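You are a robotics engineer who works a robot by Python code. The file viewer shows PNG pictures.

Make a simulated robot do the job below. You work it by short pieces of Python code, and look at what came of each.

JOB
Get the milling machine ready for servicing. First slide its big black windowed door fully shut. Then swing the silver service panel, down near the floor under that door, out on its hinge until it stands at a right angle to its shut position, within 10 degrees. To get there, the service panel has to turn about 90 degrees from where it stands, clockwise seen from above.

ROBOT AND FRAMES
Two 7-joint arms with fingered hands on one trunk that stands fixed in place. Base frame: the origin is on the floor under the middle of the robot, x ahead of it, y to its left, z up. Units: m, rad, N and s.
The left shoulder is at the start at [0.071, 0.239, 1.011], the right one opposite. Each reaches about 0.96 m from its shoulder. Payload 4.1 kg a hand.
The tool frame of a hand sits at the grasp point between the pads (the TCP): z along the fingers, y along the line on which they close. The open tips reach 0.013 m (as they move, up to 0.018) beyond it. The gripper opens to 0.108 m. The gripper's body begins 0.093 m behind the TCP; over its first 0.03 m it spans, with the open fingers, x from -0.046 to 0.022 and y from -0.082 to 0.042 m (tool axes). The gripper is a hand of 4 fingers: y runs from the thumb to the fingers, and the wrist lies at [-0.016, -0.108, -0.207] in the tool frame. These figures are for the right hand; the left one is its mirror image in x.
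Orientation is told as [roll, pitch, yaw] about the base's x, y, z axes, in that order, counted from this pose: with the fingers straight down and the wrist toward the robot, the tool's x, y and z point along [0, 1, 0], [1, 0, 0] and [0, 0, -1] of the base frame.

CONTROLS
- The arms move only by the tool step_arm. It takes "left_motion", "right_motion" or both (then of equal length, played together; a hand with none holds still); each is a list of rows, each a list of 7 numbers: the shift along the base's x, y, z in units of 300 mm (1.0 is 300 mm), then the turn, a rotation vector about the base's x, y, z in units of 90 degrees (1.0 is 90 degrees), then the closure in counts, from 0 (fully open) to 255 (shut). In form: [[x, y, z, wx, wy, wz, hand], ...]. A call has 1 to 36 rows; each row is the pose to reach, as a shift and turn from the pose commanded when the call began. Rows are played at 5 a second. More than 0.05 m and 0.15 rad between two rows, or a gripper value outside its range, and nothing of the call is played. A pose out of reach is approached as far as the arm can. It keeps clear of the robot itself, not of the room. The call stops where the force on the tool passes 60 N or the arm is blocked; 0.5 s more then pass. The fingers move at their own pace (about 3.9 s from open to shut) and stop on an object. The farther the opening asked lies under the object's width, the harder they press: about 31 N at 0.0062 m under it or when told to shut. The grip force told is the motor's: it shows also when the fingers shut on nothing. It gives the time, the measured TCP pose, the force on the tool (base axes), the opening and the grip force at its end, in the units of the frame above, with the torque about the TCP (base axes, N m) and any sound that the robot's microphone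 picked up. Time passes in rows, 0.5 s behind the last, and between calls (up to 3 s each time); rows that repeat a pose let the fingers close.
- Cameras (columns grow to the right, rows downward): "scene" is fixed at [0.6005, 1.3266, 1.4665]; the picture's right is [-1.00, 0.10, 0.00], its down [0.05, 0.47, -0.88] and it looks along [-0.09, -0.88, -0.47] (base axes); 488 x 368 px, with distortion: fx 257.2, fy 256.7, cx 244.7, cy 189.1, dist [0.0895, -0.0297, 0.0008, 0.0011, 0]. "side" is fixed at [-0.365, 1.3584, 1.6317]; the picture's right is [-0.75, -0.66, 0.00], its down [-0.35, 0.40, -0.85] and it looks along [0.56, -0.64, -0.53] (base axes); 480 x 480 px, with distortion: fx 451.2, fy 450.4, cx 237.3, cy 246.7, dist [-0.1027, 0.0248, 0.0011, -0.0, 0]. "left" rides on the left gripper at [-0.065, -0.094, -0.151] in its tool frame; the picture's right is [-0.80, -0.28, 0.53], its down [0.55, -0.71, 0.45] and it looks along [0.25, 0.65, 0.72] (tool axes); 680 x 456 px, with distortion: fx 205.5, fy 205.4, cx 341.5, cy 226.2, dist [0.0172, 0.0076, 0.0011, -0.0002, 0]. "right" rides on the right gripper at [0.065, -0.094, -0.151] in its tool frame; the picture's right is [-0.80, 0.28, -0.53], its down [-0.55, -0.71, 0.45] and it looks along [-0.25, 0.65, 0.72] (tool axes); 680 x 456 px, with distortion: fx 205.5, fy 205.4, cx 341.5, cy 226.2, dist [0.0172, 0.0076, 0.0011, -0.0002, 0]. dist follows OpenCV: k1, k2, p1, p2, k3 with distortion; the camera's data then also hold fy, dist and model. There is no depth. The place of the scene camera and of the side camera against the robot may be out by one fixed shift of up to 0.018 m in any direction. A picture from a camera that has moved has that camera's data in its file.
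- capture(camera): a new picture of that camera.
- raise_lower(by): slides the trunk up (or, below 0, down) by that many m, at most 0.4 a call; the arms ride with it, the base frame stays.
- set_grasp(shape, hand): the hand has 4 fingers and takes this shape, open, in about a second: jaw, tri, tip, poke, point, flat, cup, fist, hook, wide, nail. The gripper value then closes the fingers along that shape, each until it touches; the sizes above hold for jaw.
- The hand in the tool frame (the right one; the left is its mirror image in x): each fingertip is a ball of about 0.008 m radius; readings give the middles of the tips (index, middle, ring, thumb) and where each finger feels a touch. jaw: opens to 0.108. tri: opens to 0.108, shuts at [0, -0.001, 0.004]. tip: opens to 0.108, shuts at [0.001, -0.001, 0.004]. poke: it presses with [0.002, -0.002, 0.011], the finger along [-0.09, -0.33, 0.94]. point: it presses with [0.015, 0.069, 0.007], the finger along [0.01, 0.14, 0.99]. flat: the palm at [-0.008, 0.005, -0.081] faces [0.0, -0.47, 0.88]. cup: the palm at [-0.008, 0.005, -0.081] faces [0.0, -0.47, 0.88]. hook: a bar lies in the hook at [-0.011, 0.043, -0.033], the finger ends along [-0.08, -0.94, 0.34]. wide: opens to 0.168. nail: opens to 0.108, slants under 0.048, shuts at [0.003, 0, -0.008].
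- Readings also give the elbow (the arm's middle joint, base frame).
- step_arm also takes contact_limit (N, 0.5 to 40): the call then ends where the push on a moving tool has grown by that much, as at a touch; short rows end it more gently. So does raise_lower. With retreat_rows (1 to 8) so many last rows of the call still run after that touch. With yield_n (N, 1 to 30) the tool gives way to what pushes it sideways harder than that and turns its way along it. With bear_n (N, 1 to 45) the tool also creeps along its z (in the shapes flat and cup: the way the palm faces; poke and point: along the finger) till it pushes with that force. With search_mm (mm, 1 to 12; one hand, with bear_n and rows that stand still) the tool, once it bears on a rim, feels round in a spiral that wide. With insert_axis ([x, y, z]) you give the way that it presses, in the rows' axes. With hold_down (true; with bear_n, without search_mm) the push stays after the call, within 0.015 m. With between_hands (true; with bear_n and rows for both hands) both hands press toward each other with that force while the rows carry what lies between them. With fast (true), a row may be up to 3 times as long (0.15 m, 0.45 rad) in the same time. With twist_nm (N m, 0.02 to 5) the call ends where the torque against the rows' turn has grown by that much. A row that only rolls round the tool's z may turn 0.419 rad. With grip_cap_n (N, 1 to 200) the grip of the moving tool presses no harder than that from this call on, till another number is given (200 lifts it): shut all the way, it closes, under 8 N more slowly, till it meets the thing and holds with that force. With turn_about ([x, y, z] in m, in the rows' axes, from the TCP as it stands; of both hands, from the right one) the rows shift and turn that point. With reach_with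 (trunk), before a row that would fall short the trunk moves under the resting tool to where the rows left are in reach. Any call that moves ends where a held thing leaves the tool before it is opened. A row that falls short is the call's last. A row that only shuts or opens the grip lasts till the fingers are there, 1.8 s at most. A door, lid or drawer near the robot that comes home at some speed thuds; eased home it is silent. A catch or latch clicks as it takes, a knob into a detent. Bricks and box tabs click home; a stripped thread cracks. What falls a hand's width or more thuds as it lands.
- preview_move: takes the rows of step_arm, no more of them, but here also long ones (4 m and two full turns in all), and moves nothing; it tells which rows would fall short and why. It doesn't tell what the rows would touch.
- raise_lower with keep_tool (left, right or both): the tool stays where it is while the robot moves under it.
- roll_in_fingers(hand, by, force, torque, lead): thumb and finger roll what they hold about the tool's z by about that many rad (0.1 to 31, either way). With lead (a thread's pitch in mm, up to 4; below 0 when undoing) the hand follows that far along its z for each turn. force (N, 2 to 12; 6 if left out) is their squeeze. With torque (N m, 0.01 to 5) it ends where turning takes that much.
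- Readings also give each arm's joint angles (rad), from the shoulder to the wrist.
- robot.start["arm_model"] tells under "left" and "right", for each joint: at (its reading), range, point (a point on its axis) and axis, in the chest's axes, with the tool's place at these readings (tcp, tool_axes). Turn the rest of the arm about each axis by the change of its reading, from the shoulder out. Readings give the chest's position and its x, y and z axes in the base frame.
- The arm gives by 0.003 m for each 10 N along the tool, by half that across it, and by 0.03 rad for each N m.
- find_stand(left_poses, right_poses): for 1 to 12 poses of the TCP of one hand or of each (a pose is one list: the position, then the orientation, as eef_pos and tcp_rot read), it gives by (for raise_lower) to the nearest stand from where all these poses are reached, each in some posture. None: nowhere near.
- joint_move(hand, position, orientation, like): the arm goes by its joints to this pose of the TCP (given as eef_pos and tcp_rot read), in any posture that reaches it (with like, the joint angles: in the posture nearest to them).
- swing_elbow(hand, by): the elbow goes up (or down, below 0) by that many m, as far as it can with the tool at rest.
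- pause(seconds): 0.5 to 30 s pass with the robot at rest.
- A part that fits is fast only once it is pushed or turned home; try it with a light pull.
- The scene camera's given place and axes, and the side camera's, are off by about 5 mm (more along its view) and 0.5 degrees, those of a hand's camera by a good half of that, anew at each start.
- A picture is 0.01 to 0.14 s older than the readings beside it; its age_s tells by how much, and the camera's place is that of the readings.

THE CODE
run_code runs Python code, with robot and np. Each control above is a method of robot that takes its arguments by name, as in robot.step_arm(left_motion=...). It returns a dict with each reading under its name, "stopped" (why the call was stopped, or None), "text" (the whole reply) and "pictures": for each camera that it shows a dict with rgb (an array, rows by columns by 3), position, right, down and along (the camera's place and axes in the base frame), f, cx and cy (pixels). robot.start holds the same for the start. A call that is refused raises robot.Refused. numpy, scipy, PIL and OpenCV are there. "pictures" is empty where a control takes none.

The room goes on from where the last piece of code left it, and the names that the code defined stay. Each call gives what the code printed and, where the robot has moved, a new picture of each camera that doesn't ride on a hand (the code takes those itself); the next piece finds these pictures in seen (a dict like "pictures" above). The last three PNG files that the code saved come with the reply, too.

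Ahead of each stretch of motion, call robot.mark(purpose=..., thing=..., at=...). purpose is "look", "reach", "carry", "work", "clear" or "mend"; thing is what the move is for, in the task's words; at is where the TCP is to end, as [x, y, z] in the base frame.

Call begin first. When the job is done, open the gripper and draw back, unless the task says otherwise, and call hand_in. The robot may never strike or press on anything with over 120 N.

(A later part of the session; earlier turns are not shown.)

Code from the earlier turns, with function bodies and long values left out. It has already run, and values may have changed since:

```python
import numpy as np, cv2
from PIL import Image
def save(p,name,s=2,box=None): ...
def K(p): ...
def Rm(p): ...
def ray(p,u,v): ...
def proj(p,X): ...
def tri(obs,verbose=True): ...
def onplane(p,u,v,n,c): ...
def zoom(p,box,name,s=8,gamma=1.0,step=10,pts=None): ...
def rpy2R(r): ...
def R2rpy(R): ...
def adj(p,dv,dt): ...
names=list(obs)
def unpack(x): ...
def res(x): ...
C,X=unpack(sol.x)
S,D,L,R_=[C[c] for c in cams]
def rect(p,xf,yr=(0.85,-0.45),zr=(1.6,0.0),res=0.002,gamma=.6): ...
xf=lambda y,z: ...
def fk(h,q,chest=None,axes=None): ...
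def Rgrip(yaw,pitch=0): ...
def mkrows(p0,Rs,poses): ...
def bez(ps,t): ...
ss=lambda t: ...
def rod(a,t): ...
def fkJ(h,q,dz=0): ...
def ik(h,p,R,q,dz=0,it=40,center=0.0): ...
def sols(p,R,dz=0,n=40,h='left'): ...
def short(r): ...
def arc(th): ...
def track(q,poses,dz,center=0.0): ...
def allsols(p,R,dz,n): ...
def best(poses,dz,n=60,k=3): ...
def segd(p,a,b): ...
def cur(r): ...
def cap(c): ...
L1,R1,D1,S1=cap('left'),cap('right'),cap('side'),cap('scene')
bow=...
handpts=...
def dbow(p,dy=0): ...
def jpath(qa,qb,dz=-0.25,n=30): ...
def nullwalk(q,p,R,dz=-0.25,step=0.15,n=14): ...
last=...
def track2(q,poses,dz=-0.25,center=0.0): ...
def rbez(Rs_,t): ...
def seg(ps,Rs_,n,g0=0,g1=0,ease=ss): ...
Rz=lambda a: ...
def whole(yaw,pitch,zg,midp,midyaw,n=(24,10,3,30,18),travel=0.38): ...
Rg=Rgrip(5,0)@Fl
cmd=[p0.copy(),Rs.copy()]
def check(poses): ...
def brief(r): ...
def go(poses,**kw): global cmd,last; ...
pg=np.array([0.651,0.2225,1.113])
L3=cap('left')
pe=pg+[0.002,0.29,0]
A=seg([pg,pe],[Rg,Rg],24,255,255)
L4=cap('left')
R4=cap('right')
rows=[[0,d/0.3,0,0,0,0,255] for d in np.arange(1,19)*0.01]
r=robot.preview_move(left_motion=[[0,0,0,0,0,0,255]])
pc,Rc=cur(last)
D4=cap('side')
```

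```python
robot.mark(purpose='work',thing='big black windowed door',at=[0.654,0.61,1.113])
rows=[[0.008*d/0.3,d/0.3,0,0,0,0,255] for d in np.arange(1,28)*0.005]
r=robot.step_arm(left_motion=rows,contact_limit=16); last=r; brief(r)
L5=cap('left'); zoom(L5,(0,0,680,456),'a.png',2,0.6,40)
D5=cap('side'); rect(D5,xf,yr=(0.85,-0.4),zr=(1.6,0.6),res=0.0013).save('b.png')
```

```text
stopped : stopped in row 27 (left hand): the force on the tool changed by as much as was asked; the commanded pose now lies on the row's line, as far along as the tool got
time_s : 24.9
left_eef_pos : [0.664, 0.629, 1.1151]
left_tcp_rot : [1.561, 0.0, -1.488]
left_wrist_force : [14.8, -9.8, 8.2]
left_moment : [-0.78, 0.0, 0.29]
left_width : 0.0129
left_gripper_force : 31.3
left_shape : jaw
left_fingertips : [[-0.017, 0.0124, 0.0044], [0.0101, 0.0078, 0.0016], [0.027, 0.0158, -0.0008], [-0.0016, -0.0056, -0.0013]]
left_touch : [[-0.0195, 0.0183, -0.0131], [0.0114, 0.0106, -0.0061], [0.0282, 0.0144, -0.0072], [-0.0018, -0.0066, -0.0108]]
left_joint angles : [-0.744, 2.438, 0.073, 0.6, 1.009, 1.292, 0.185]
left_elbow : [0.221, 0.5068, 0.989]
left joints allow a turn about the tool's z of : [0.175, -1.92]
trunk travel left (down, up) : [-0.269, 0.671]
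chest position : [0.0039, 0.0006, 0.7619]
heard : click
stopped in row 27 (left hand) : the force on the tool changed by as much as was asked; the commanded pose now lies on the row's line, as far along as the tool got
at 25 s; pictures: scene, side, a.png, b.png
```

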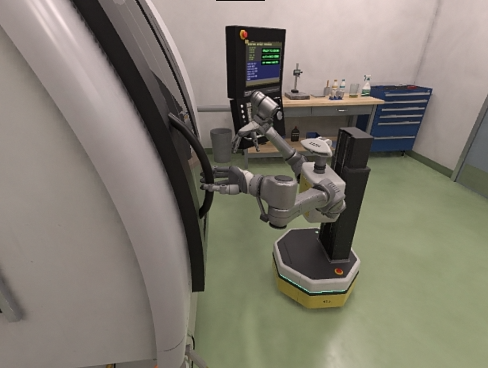

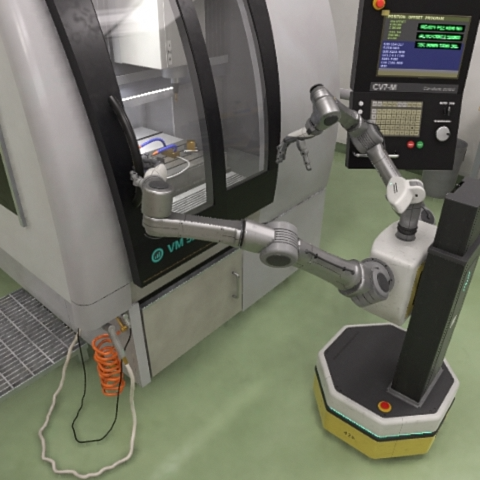

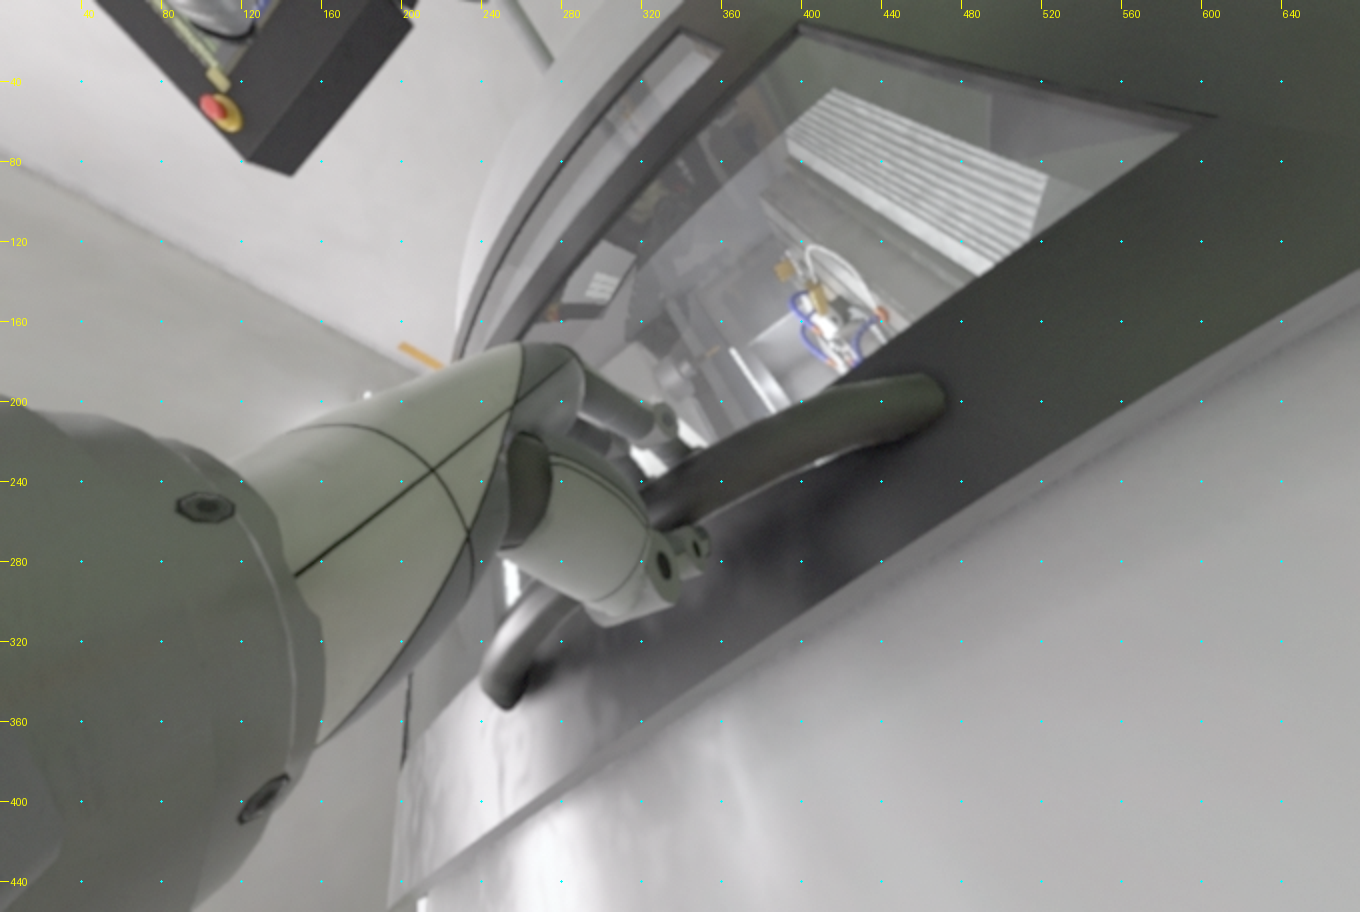

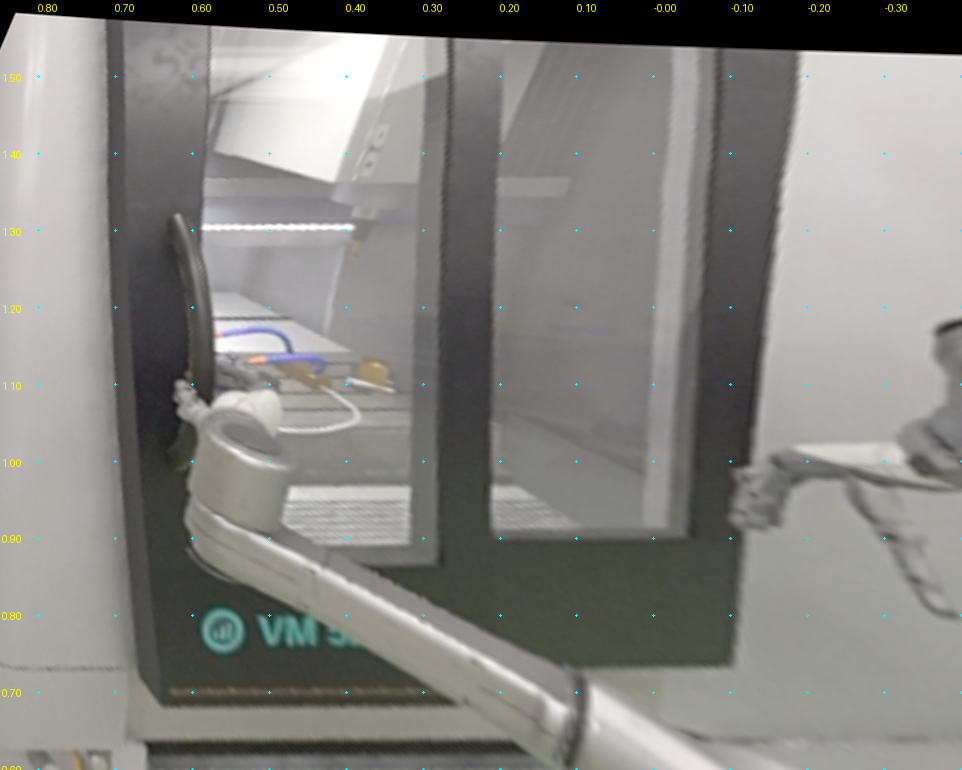

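```python
r=robot.preview_move(left_motion=[[0,0,0,0,0,0,255]]); ft=np.array(r['left fingertips at the last pose, as now bent (base frame)'])
pc,Rc=cur(last); off=(ft-(pc+np.array(last['left_fingertips'])@Rc.T)).mean(0); print(off)
cmd=[pc+off,Rg.copy()]
q0=np.array(last['left_joint angles'])
# refine the panel's handle with the pictures from the lowered trunk
zoom(L1,(485,140,545,220),'a.png',12,0.9,10,pts=X[[names.index(n) for n in ['hTB','hTO','hBB','hBO','pBR']]])
zoom(R1,(255,235,325,290),'b.png',12,0.9,10,pts=X[[names.index(n) for n in ['hTB','hTO','hBB','hBO','pBR']]])
pb=cmd[0]-0.075*Rg[:,2]+[0,-0.003,-0.01]
Rh=Rgrip(-5,15); p1=arc(0)-0.075*Rh[:,2]
for c1,c2,midp,midyaw in [([0.52,0.58,0.85],[0.56,0.2,0.42],-20,0),([0.55,0.60,0.9],[0.62,0.3,0.42],-15,0),([0.55,0.60,0.9],[0.62,0.3,0.42],0,10),([0.56,0.62,0.85],[0.62,0.35,0.4],-10,-10),([0.56,0.62,0.85],[0.62,0.35,0.4],5,0)]:
    Cc=seg([cmd[0],pb],[Rg,Rg],5)
    Dd=seg([pb,c1,c2,p1],[Rg,Rgrip(midyaw,midp)@Rz(90),Rh],36)
    E=[(arc(th),Rgrip(-5-65*th/90,15),0) for th in np.linspace(0,90,19)]
    Q,M,PT,Er=track2(q0,Cc+Dd+E)
    r=robot.preview_move(left_motion=mkrows(cmd[0],cmd[1],Cc[-1:]+Dd[1::2]+E[::2]))
    print(c1,c2,midp,midyaw,M[:5].min(0).round(2),M[5:41].min(0).round(2),M[41:].min(0).round(2),Er.max().round(3),np.abs(np.diff(Q,axis=0)).max().round(2),short(r)[:120])
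```

```text
[-0.0063953   0.00448959 -0.00271523]
[0.52, 0.58, 0.85] [0.56, 0.2, 0.42] -20 0 [0.51 0.17 2.36 0.69 1.92 0.77 2.84] [1.19 0.36 1.1  0.15 0.48 0.03 1.99] [1.13 0.46 0.93 0.22 0.46 0.43 1.41] 0.0 0.39 every row is in reach
[0.55, 0.6, 0.9] [0.62, 0.3, 0.42] -15 0 [0.51 0.17 2.36 0.69 1.92 0.77 2.84] [1.18 0.36 1.23 0.25 0.49 0.15 2.13] [1.13 0.46 0.94 0.22 0.47 0.43 1.41] 0.0 0.39 every row is in reach
[0.55, 0.6, 0.9] [0.62, 0.3, 0.42] 0 10 [0.51 0.17 2.36 0.69 1.92 0.77 2.84] [1.18 0.36 1.15 0.14 0.43 0.09 2.  ] [1.21 0.47 0.83 0.22 0.42 0.39 1.43] 0.0 0.4 every row is in reach
[0.56, 0.62, 0.85] [0.62, 0.35, 0.4] -10 -10 [0.51 0.17 2.36 0.69 1.92 0.77 2.84] [1.18 0.36 1.29 0.35 0.51 0.28 2.33] [1.09 0.45 0.98 0.22 0.49 0.45 1.4 ] 0.0 0.39 every row is in reach
[0.56, 0.62, 0.85] [0.62, 0.35, 0.4] 5 0 [0.51 0.17 2.36 0.69 1.92 0.77 2.84] [1.18 0.36 1.18 0.24 0.45 0.22 2.2 ] [1.19 0.47 0.86 0.22 0.43 0.4  1.43] 0.0 0.39 every row is in reach
at 25 s; pictures: scene, side, a.png, b.png
```

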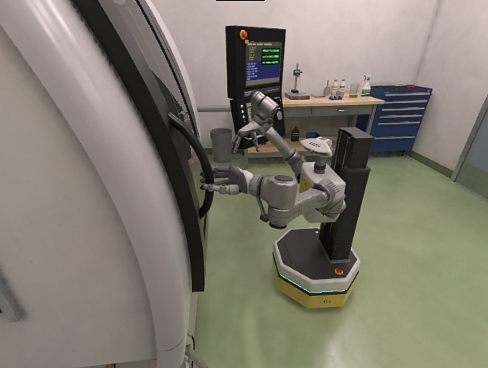

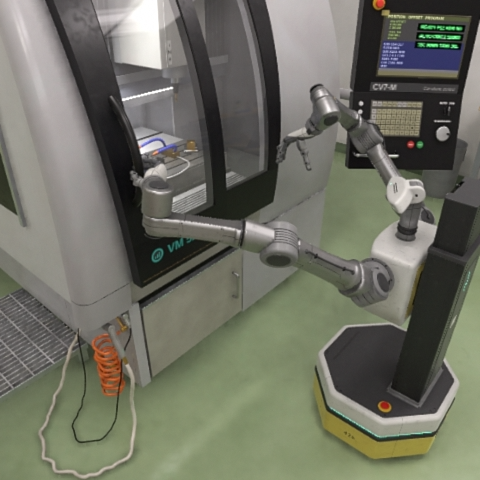

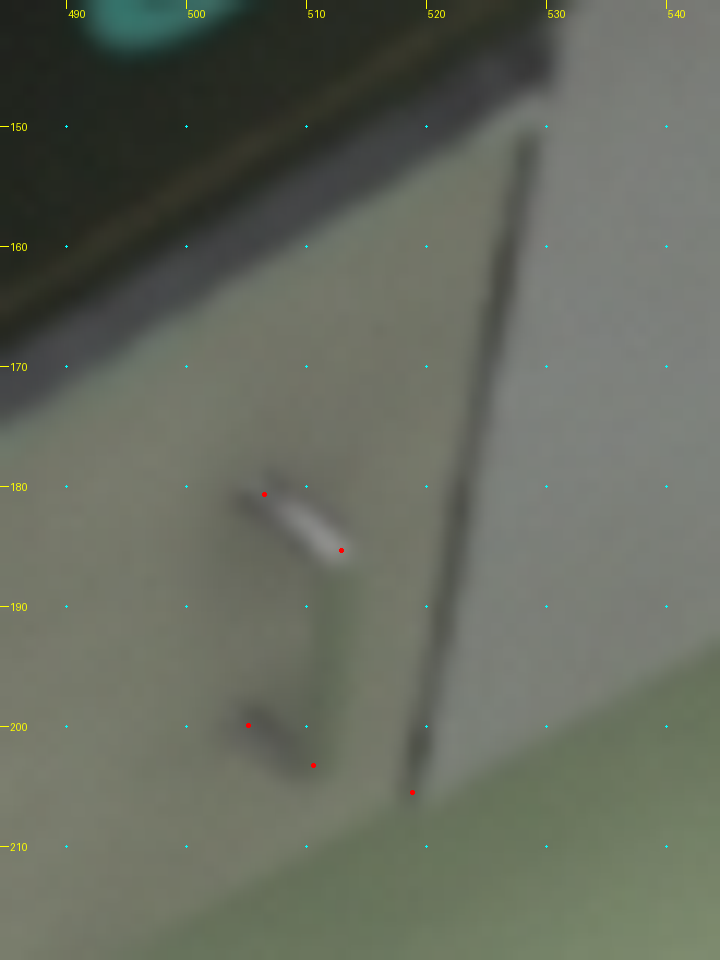

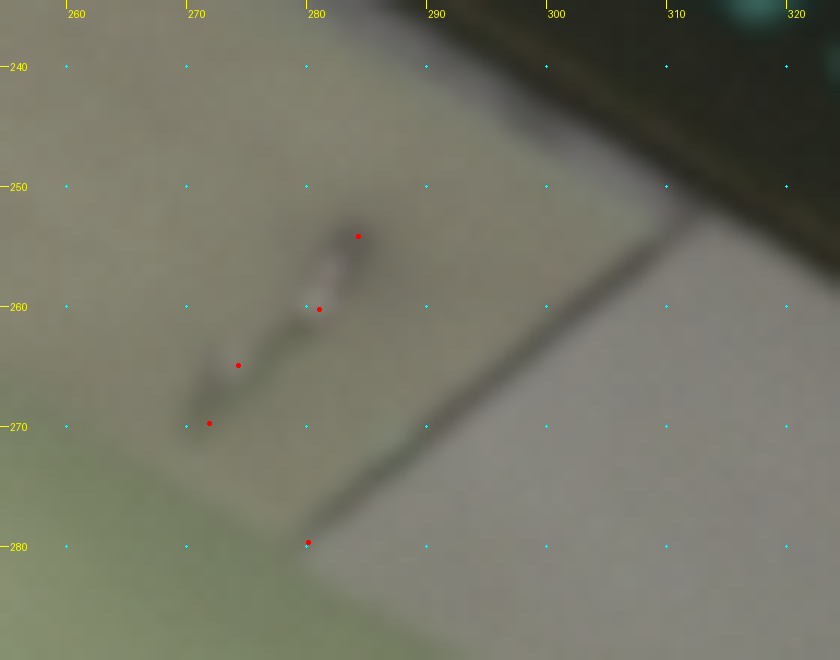

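```python
pc0=cmd[0].copy(); pr=np.array([pc0[0],0.626,pc0[2]]); pb=pr-0.07*Rg[:,2]+[0,0.002,-0.008]
robot.mark(purpose='clear',thing='handle of the big black windowed door',at=pb.tolist())
A=[(pc0,Rg,185)]+seg([pc0,pr],[Rg,Rg],4,110,110)+seg([pr,pb],[Rg,Rg],6,110,110); print(check(A))
r=go(A)
D6=cap('side'); L6=cap('left'); zoom(L6,(0,0,680,456),'a.png',2,0.6,40,pts=bow+[0,0.4,0])
def logo(p,yr):
    im=np.asarray(rect(p,xf,yr=yr,zr=(0.83,0.73),res=0.0011,gamma=1)).astype(float)
    w=np.clip(im[...,1]-im[...,0]-25,0,None); w[(im[...,2]>240)]=0
    return yr[0]-0.0011*(w.sum(0)@np.arange(w.shape[1]))/w.sum()
print('logo y start',logo(D,(0.205,0.12)),'held',logo(D5,(0.605,0.52)),'released',logo(D6,(0.605,0.52)))
```

```text
(np.float64(0.017), 0.0)
stopped : None
time_s : 29.4
left_eef_pos : [0.5879, 0.6217, 1.1056]
left_tcp_rot : [1.567, 0.003, -1.492]
left_wrist_force : [0.0, 0.3, 0.4]
left_moment : [0.01, 0.02, -0.03]
left_width : 0.0595
left_gripper_force : 0.1
left_shape : jaw
left_fingertips : [[-0.0089, 0.0384, 0.0038], [0.0103, 0.0384, 0.0038], [0.0271, 0.0381, -0.0004], [0.0046, -0.0389, 0.0026]]
left_joint angles : [-0.03, 2.231, -0.164, 1.075, 0.581, 1.07, 0.175]
left_elbow : [0.106, 0.5445, 0.9903]
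left joints allow a turn about the tool's z of : [3.84, -1.92]
trunk travel left (down, up) : [-0.269, 0.671]
chest position : [0.0016, 0.0019, 0.7624]
logo y start 0.1595424065323717 held 0.560235749197877 released 0.5599242286012186
at 29 s; pictures: scene, side, a.png
```

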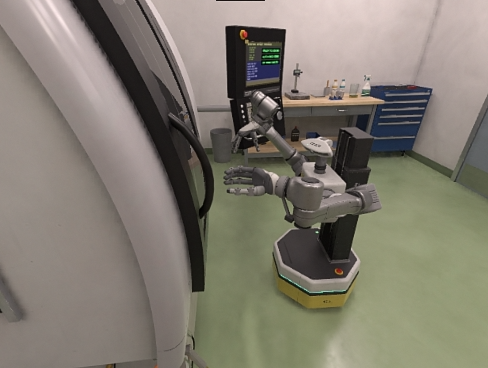

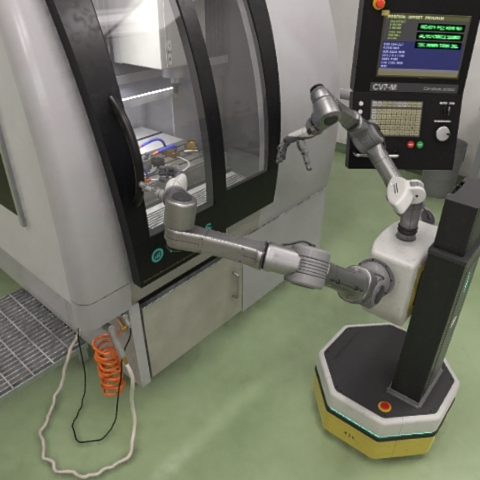

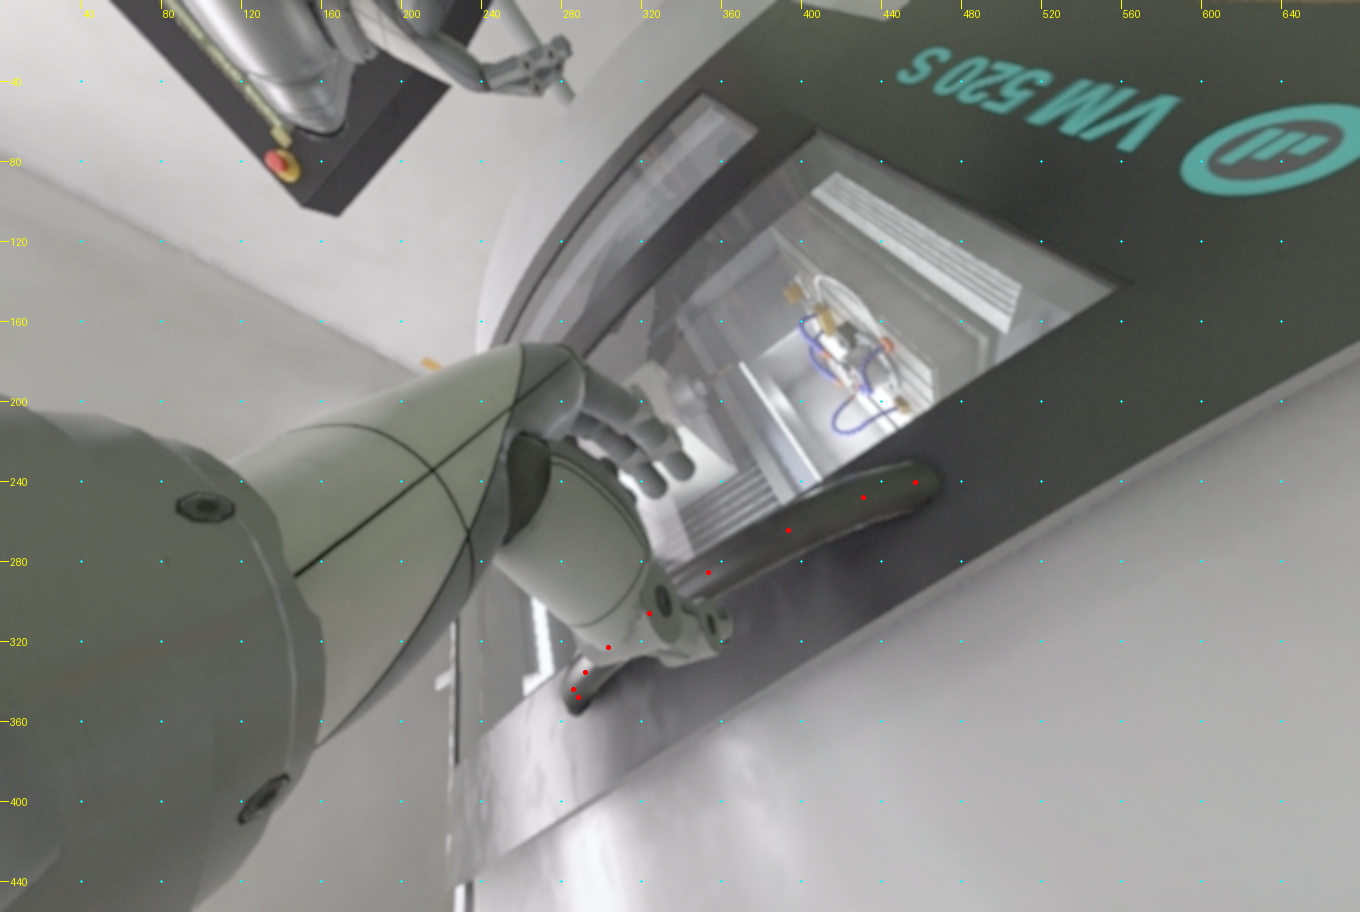

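```python
def trap(t,a=0.18):
    v=1/(1-a)
    return v*t*t/(2*a) if t<a else (1-v*(1-t)**2/(2*a) if t>1-a else v*(t-a/2))
q0=np.array(last['left_joint angles'])
Rh=Rgrip(-5,13); p1=arc(0)-0.07*Rh[:,2]
Dd=seg([cmd[0],[0.545,0.62,0.85],[0.60,0.33,0.39],p1],[Rg,Rgrip(-10,-10)@Rz(90),Rh],36,110,125,trap); print(check(Dd))
E=[(arc(th),Rgrip(-5-65*th/90,13),125) for th in np.linspace(0,90,19)]
Q,M,PT,Er=track2(q0,Dd+E)
print(M[:36].min(0).round(2),M[36:].min(0).round(2),Er.max(),np.abs(np.diff(Q[:36],axis=0)).max(0).round(2))
for i in range(0,36,3):
    p,R,g=Dd[i]; hh=p+handpts@R.T
    print(i,p.round(3),'xmax',hh[:,0].max().round(3),'bow',round(min(dbow(h,0.4) for h in hh),3),'wr',PT[i,5].round(2),'el',PT[i,3].round(2),Q[i].round(2))
r=robot.preview_move(left_motion=mkrows(cmd[0],cmd[1],Dd)); print(short(r))
r=robot.preview_move(left_motion=mkrows(cmd[0],cmd[1],Dd[1::2]+E[::2])); print(short(r))
```

```text
(np.float64(0.038), 0.108)
[1.14 0.35 1.23 0.32 0.52 0.24 2.32] [1.14 0.45 0.92 0.24 0.5  0.44 1.39] 9.074986105304949e-07 [0.24 0.11 0.23 0.13 0.18 0.07 0.12]
0 [0.588 0.622 1.102] xmax 0.605 bow 0.066 wr [0.37 0.71 1.12] el [0.1  0.55 0.99] [-0.02  2.21 -0.17  1.1   0.58  1.05  0.17]
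3 [0.583 0.62  1.071] xmax 0.599 bow 0.069 wr [0.37 0.72 1.07] el [0.09 0.57 0.95] [ 0.23  2.1  -0.32  1.24  0.53  0.96  0.2 ]
6 [0.576 0.608 0.998] xmax 0.589 bow 0.08 wr [0.37 0.71 0.97] el [0.05 0.58 0.94] [ 0.69  2.12 -0.91  1.58  0.91  0.91 -0.04]
9 [0.573 0.579 0.905] xmax 0.587 bow 0.112 wr [0.37 0.68 0.84] el [0.05 0.58 0.93] [ 0.75  2.11 -1.15  1.88  1.32  1.01 -0.32]
12 [0.575 0.536 0.807] xmax 0.59 bow 0.169 wr [0.37 0.62 0.72] el [0.08 0.6  0.9 ] [ 0.73  1.99 -1.27  2.08  1.58  1.18 -0.51]
15 [0.583 0.482 0.709] xmax 0.597 bow 0.251 wr [0.38 0.53 0.6 ] el [0.14 0.61 0.83] [ 0.68  1.76 -1.33  2.18  1.73  1.38 -0.63]
18 [0.594 0.419 0.615] xmax 0.607 bow 0.351 wr [0.39 0.43 0.5 ] el [0.2  0.6  0.73] [ 0.62  1.45 -1.34  2.18  1.81  1.56 -0.68]
21 [0.61  0.347 0.528] xmax 0.624 bow 0.462 wr [0.4  0.33 0.43] el [0.24 0.56 0.62] [ 0.58  1.13 -1.32  2.08  1.88  1.69 -0.65]
24 [0.63  0.269 0.454] xmax 0.647 bow 0.56 wr [0.42 0.22 0.37] el [0.28 0.48 0.54] [ 0.56  0.82 -1.27  1.92  1.98  1.76 -0.53]
27 [0.654 0.188 0.394] xmax 0.672 bow 0.65 wr [0.44 0.11 0.35] el [0.29 0.39 0.48] [ 0.56  0.54 -1.18  1.72  2.11  1.75 -0.37]
30 [0.679 0.109 0.355] xmax 0.699 bow 0.731 wr [0.46 0.02 0.35] el [0.31 0.3  0.46] [ 0.58  0.3  -1.07  1.52  2.25  1.69 -0.22]
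33 [0.694 0.064 0.342] xmax 0.714 bow 0.774 wr [ 0.48 -0.03  0.37] el [0.31 0.26 0.46] [ 0.61  0.18 -0.99  1.4   2.33  1.64 -0.15]
every row is in reach
every row is in reach
at 29 s; pictures: scene, side
```

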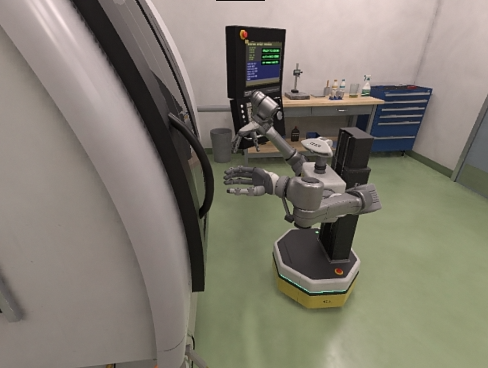

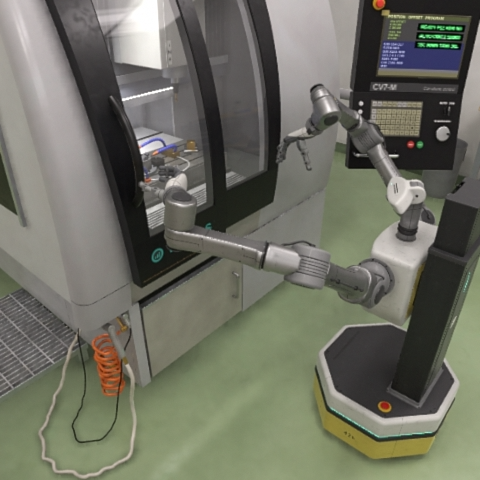

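```python
robot.mark(purpose='reach',thing='handle of the silver service panel',at=[0.77,0.05,0.324])
r=go(Dd)
hpts=X[[names.index(n) for n in ['hTB','hTO','hBB','hBO','pBR']]]
L7=cap('left'); zoom(L7,(0,0,680,456),'a.png',2,0.8,40,pts=hpts); zoom(L7,(220,130,440,330),'b.png',5,1.0,10,pts=hpts)
```

```text
stopped : None
time_s : 37.5
left_eef_pos : [0.6977, 0.0558, 0.3394]
left_tcp_rot : [-1.351, -0.01, 1.49]
left_wrist_force : [1.3, -0.2, -0.4]
left_moment : [-0.03, -0.01, 0.0]
left_width : 0.056
left_gripper_force : 0.0
left_shape : jaw
left_fingertips : [[-0.0081, 0.035, 0.0045], [0.0106, 0.0357, 0.0038], [0.0276, 0.0358, -0.0003], [0.0031, -0.0357, 0.0028]]
left_joint angles : [0.557, 0.12, -0.888, 1.389, 2.243, 1.578, -0.188]
left_elbow : [0.2948, 0.238, 0.4467]
left joints allow a turn about the tool's z of : [3.84, -1.396]
trunk travel left (down, up) : [-0.269, 0.671]
chest position : [0.0028, 0.0014, 0.7621]
at 38 s; pictures: scene, side, a.png, b.png
```

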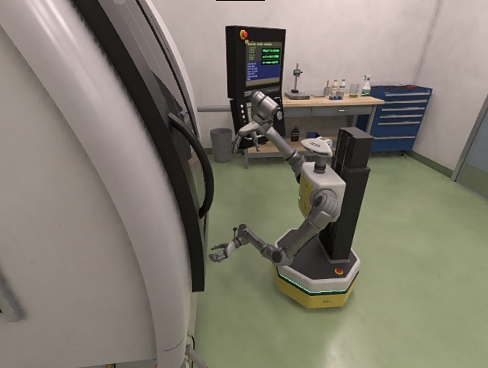

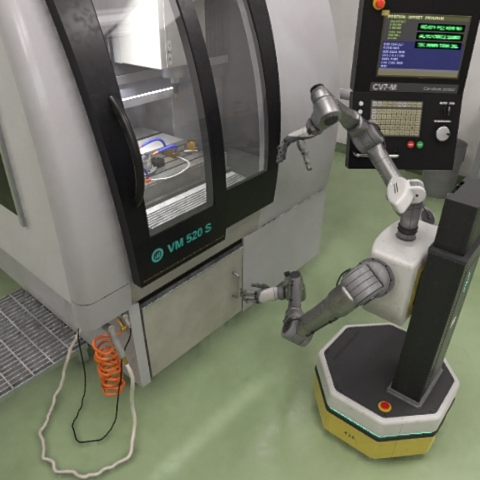

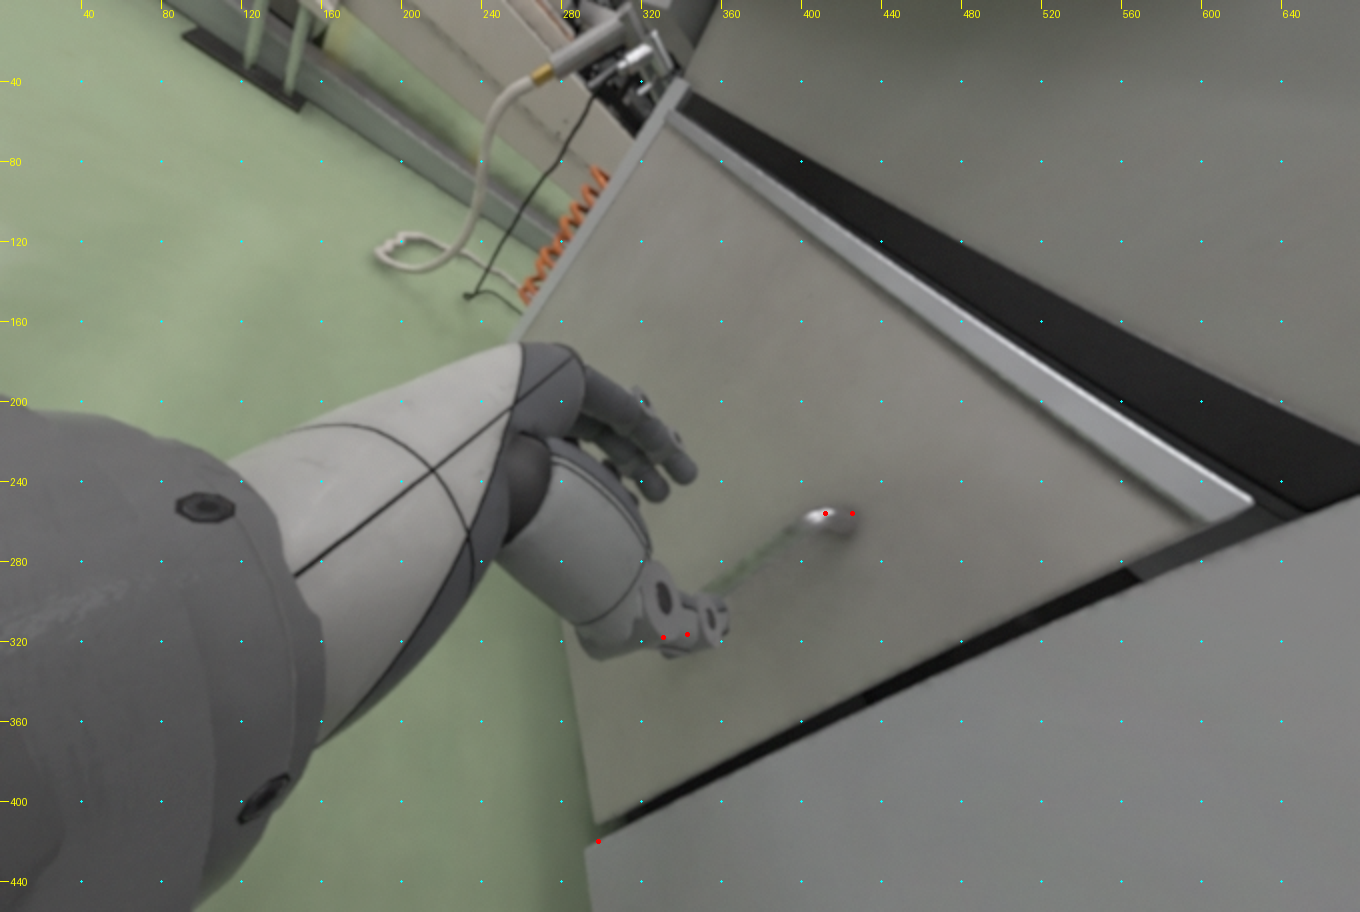

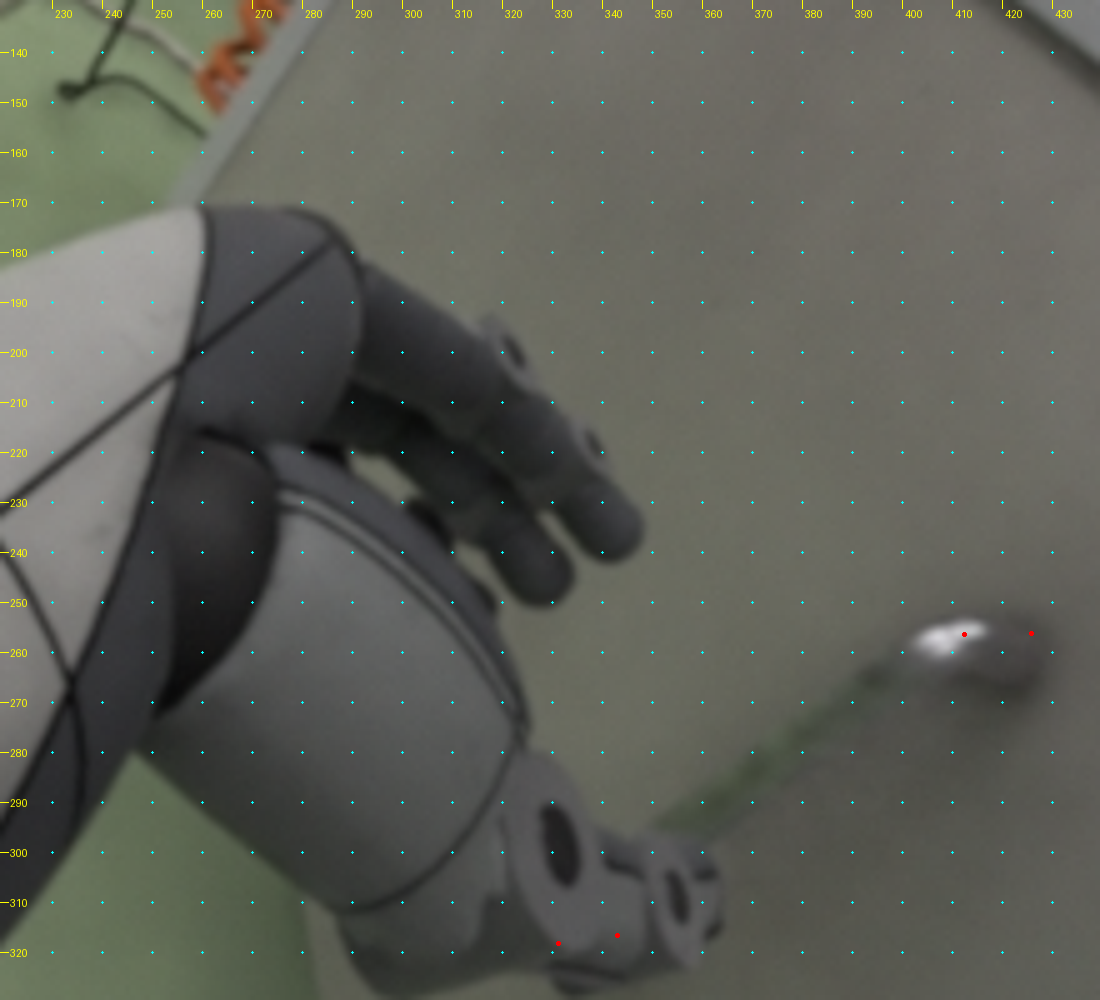

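```python
def vline(obs,w=None):
    A=[];b=[]
    for i,(p,u,v) in enumerate(obs):
        o,d=ray(p,u,v);n=np.array([-d[1],d[0]]);n/=np.linalg.norm(n);ww=1 if w is None else w[i];A.append(n*ww);b.append(n@o[:2]*ww)
    s=np.linalg.lstsq(np.array(A),np.array(b),rcond=None)[0];print(s.round(4),((np.array(A)@s-b)/(1 if w is None else np.array(w))).round(4));return s
bar=vline([(L7,370,285),(L7,390,270),(L1,512,195),(R1,276,265),(S,201,256),(D,237.3,286)],[3,3,1,1,1,1])
print('panel top right'); tri([(L7,626.5,249.5),(L1,529,148),(D,242,246)])
print('panel top left'); tri([(L7,337,54),(L1,381,239.5),(R1,145,152.5),(D,141.5,308)])
print('panel bottom right'); tri([(L7,297.5,412),(L1,518,206),(R1,279.5,278.5),(D,241,310)])
a=np.asarray(L7['rgb']).astype(float)[235:315,340:445]; lo,hi=np.percentile(a,[3,97]); Image.fromarray(np.clip((a-lo)/(hi-lo)*255,0,255).astype(np.uint8)).resize((1050,800),Image.BICUBIC).save('a.png')
```

```text
[0.7625 0.0512] [ 0.     -0.0001  0.0009 -0.0002 -0.001   0.0003]
panel top right
[ 0.7949 -0.0203  0.4946] [array([-1.1, -0.3]), array([ 0.2, -0.2]), array([0. , 0.1])]
panel top left
[0.7957 0.577  0.4959] [array([-0.2,  0.9]), array([-0.6,  0.8]), array([ 0.8, -0.4]), array([ 0.8, -0.5])]
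panel bottom right
[ 0.8014 -0.022   0.0984] [array([1.6, 0.8]), array([-0.2,  0.1]), array([-0.4,  0.6]), array([-0.3, -0.1])]
at 38 s; pictures: a.png
```

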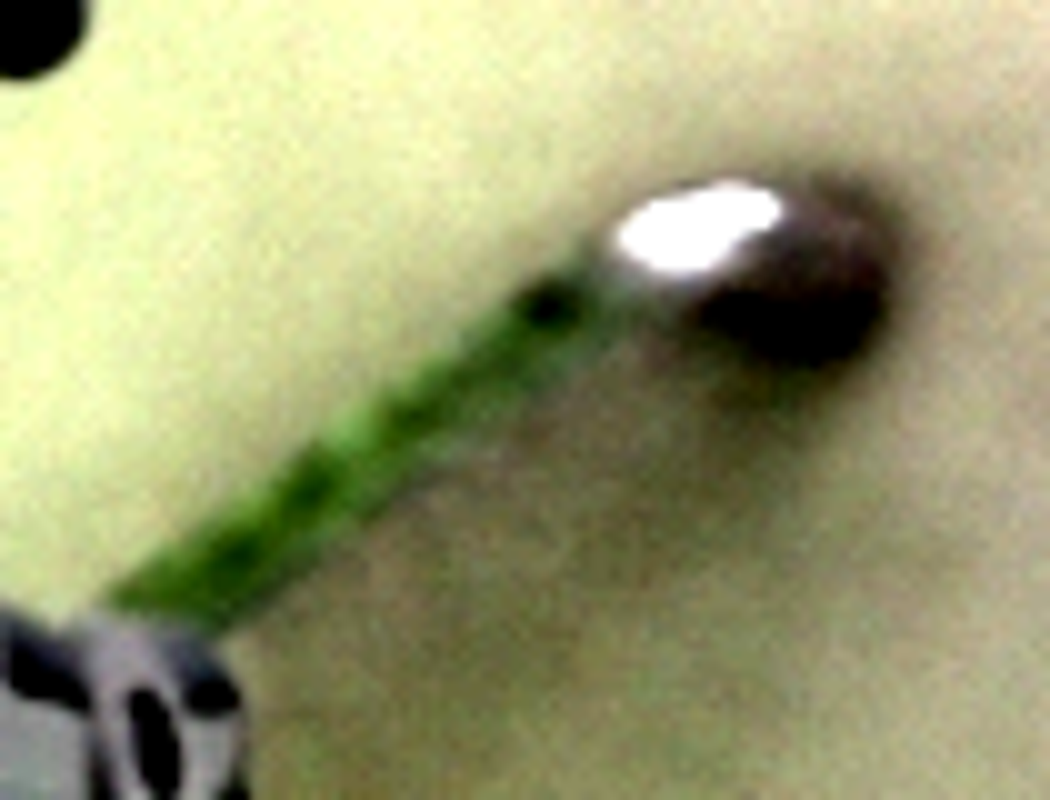

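```python
H=np.array([0.80,0.58,0]); hp=np.array([0.7625,0.0512,0.325]); depth=0.007
def gp(th,rel,pitch=13):
    R=Rgrip(-th+rel,pitch); return arc(th)+depth*R[:,2],R
pg2,Rh=gp(0,-5)
E=[(*gp(th,-5+23*th/90),255) for th in np.linspace(0,95,20)]
r=robot.preview_move(left_motion=mkrows(cmd[0],cmd[1],E)); print(short(r))
robot.mark(purpose='reach',thing='handle of the silver service panel',at=pg2.tolist())
A=seg([cmd[0],pg2],[Rh,Rh],7,125,145)+[(pg2,Rh,255)]*2; print(check(A))
r=go(A)
L8=cap('left'); zoom(L8,(220,130,480,350),'a.png',4,0.9,20)
```

```text
every row is in reach
(np.float64(0.016), 0.0)
stopped : None
time_s : 41.7
left_eef_pos : [0.7719, 0.0518, 0.3232]
left_tcp_rot : [-1.353, -0.01, 1.49]
left_wrist_force : [3.1, -2.2, -0.6]
left_mean force : [1.65, -0.83, 0.19]
left_moment : [0.04, -0.02, 0.02]
left_width : 0.0
left_gripper_force : 31.0
left_shape : jaw
left_fingertips : [[-0.0091, 0.0008, 0.0031], [0.0102, 0.0, 0.0023], [0.0272, 0.0076, 0.0], [-0.0011, -0.0069, 0.0025]]
left_touch : [[-0.0103, 0.005, -0.0126], [0.0081, -0.0006, -0.0019], [0.0281, 0.0034, -0.003], [-0.0018, -0.0051, -0.0059]]
left_joint angles : [0.714, 0.012, -0.803, 0.99, 2.25, 1.393, -0.056]
left_elbow : [0.336, 0.1878, 0.4819]
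left joints allow a turn about the tool's z of : [4.014, -1.396]
trunk travel left (down, up) : [-0.269, 0.671]
chest position : [0.004, 0.0011, 0.7616]
at 42 s; pictures: scene, side, a.png
```

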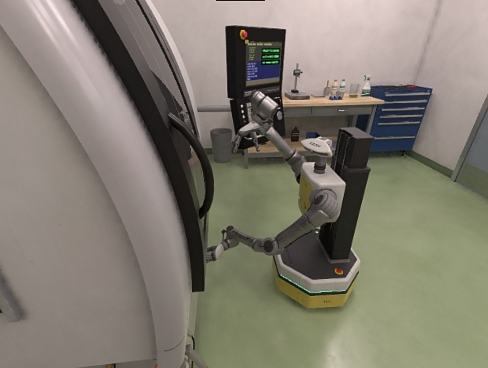

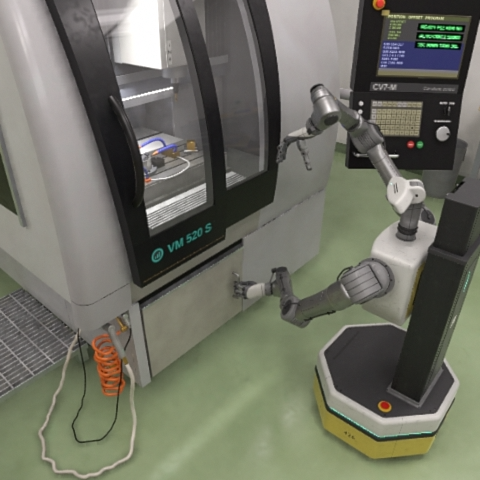

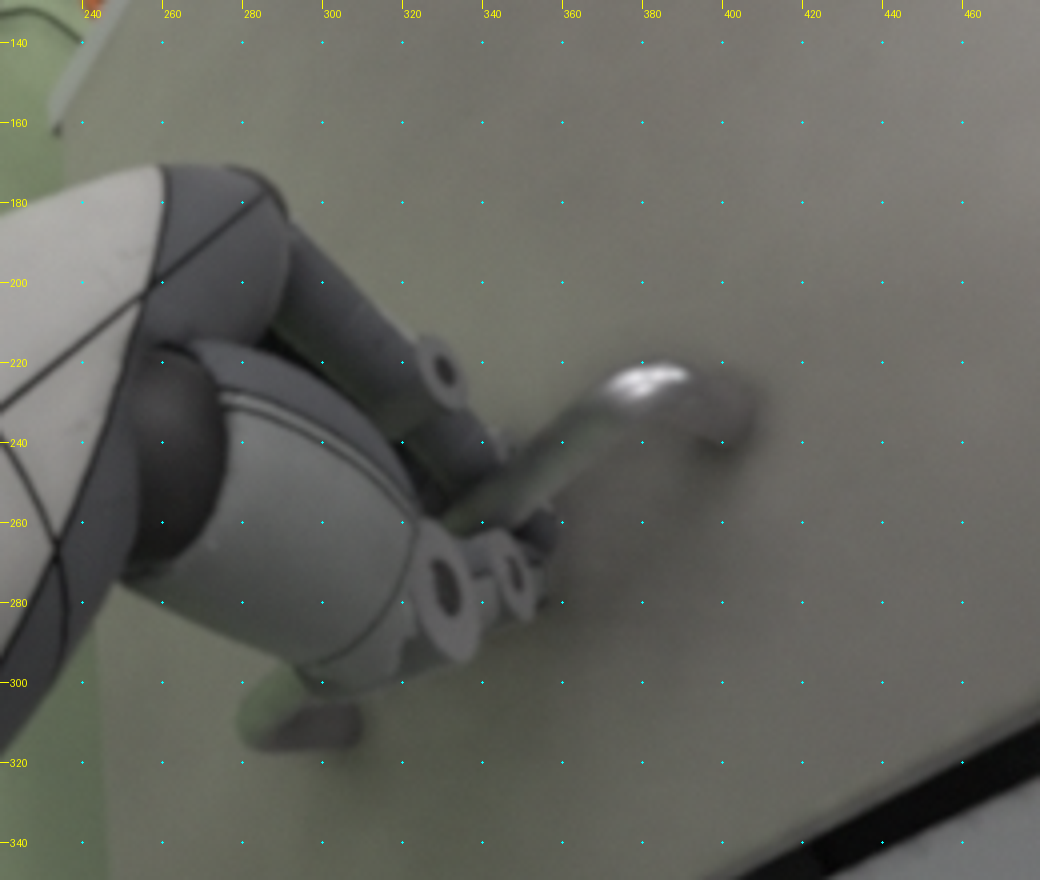

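```python
rel=lambda th:-5+23*th/90
robot.mark(purpose='work',thing='silver service panel',at=gp(90,rel(90))[0].tolist())
A=[(*gp(th,rel(th)),255) for th in [40*trap(t,0.28) for t in np.linspace(0,1,27)[1:]]]; print(check(A), A[-1][0], R2rpy(A[-1][1]))
r=go(A,yield_n=10)
L9=cap('left'); zoom(L9,(0,0,680,456),'a.png',2,0.8,40)
```

```text
(np.float64(0.02), 0.028) [0.43696948 0.1951298  0.32342534] [-1.34390352  0.          0.9638096 ]
stopped : None
time_s : 47.4
left_eef_pos : [0.4365, 0.1939, 0.3235]
left_tcp_rot : [-1.347, -0.006, 0.977]
left_wrist_force : [-5.3, -6.8, 0.3]
left_moment : [-0.07, -0.06, 0.1]
left_width : 0.0
left_gripper_force : 31.1
left_shape : jaw
left_fingertips : [[-0.0093, 0.0016, 0.0046], [0.0088, -0.0025, 0.0022], [0.0273, 0.0064, -0.0011], [-0.0009, -0.008, 0.0026]]
left_touch : [[-0.009, 0.0028, -0.0151], None, [0.0283, 0.0004, -0.0062], [-0.0009, -0.0071, -0.0065]]
left_joint angles : [-0.009, 0.852, -1.073, 2.229, 2.072, 1.23, -0.068]
left_elbow : [0.0827, 0.5097, 0.4881]
left joints allow a turn about the tool's z of : [6.283, -0.698]
trunk travel left (down, up) : [-0.269, 0.671]
chest position : [0.0015, 0.001, 0.7611]
at 47 s; pictures: scene, side, a.png
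```

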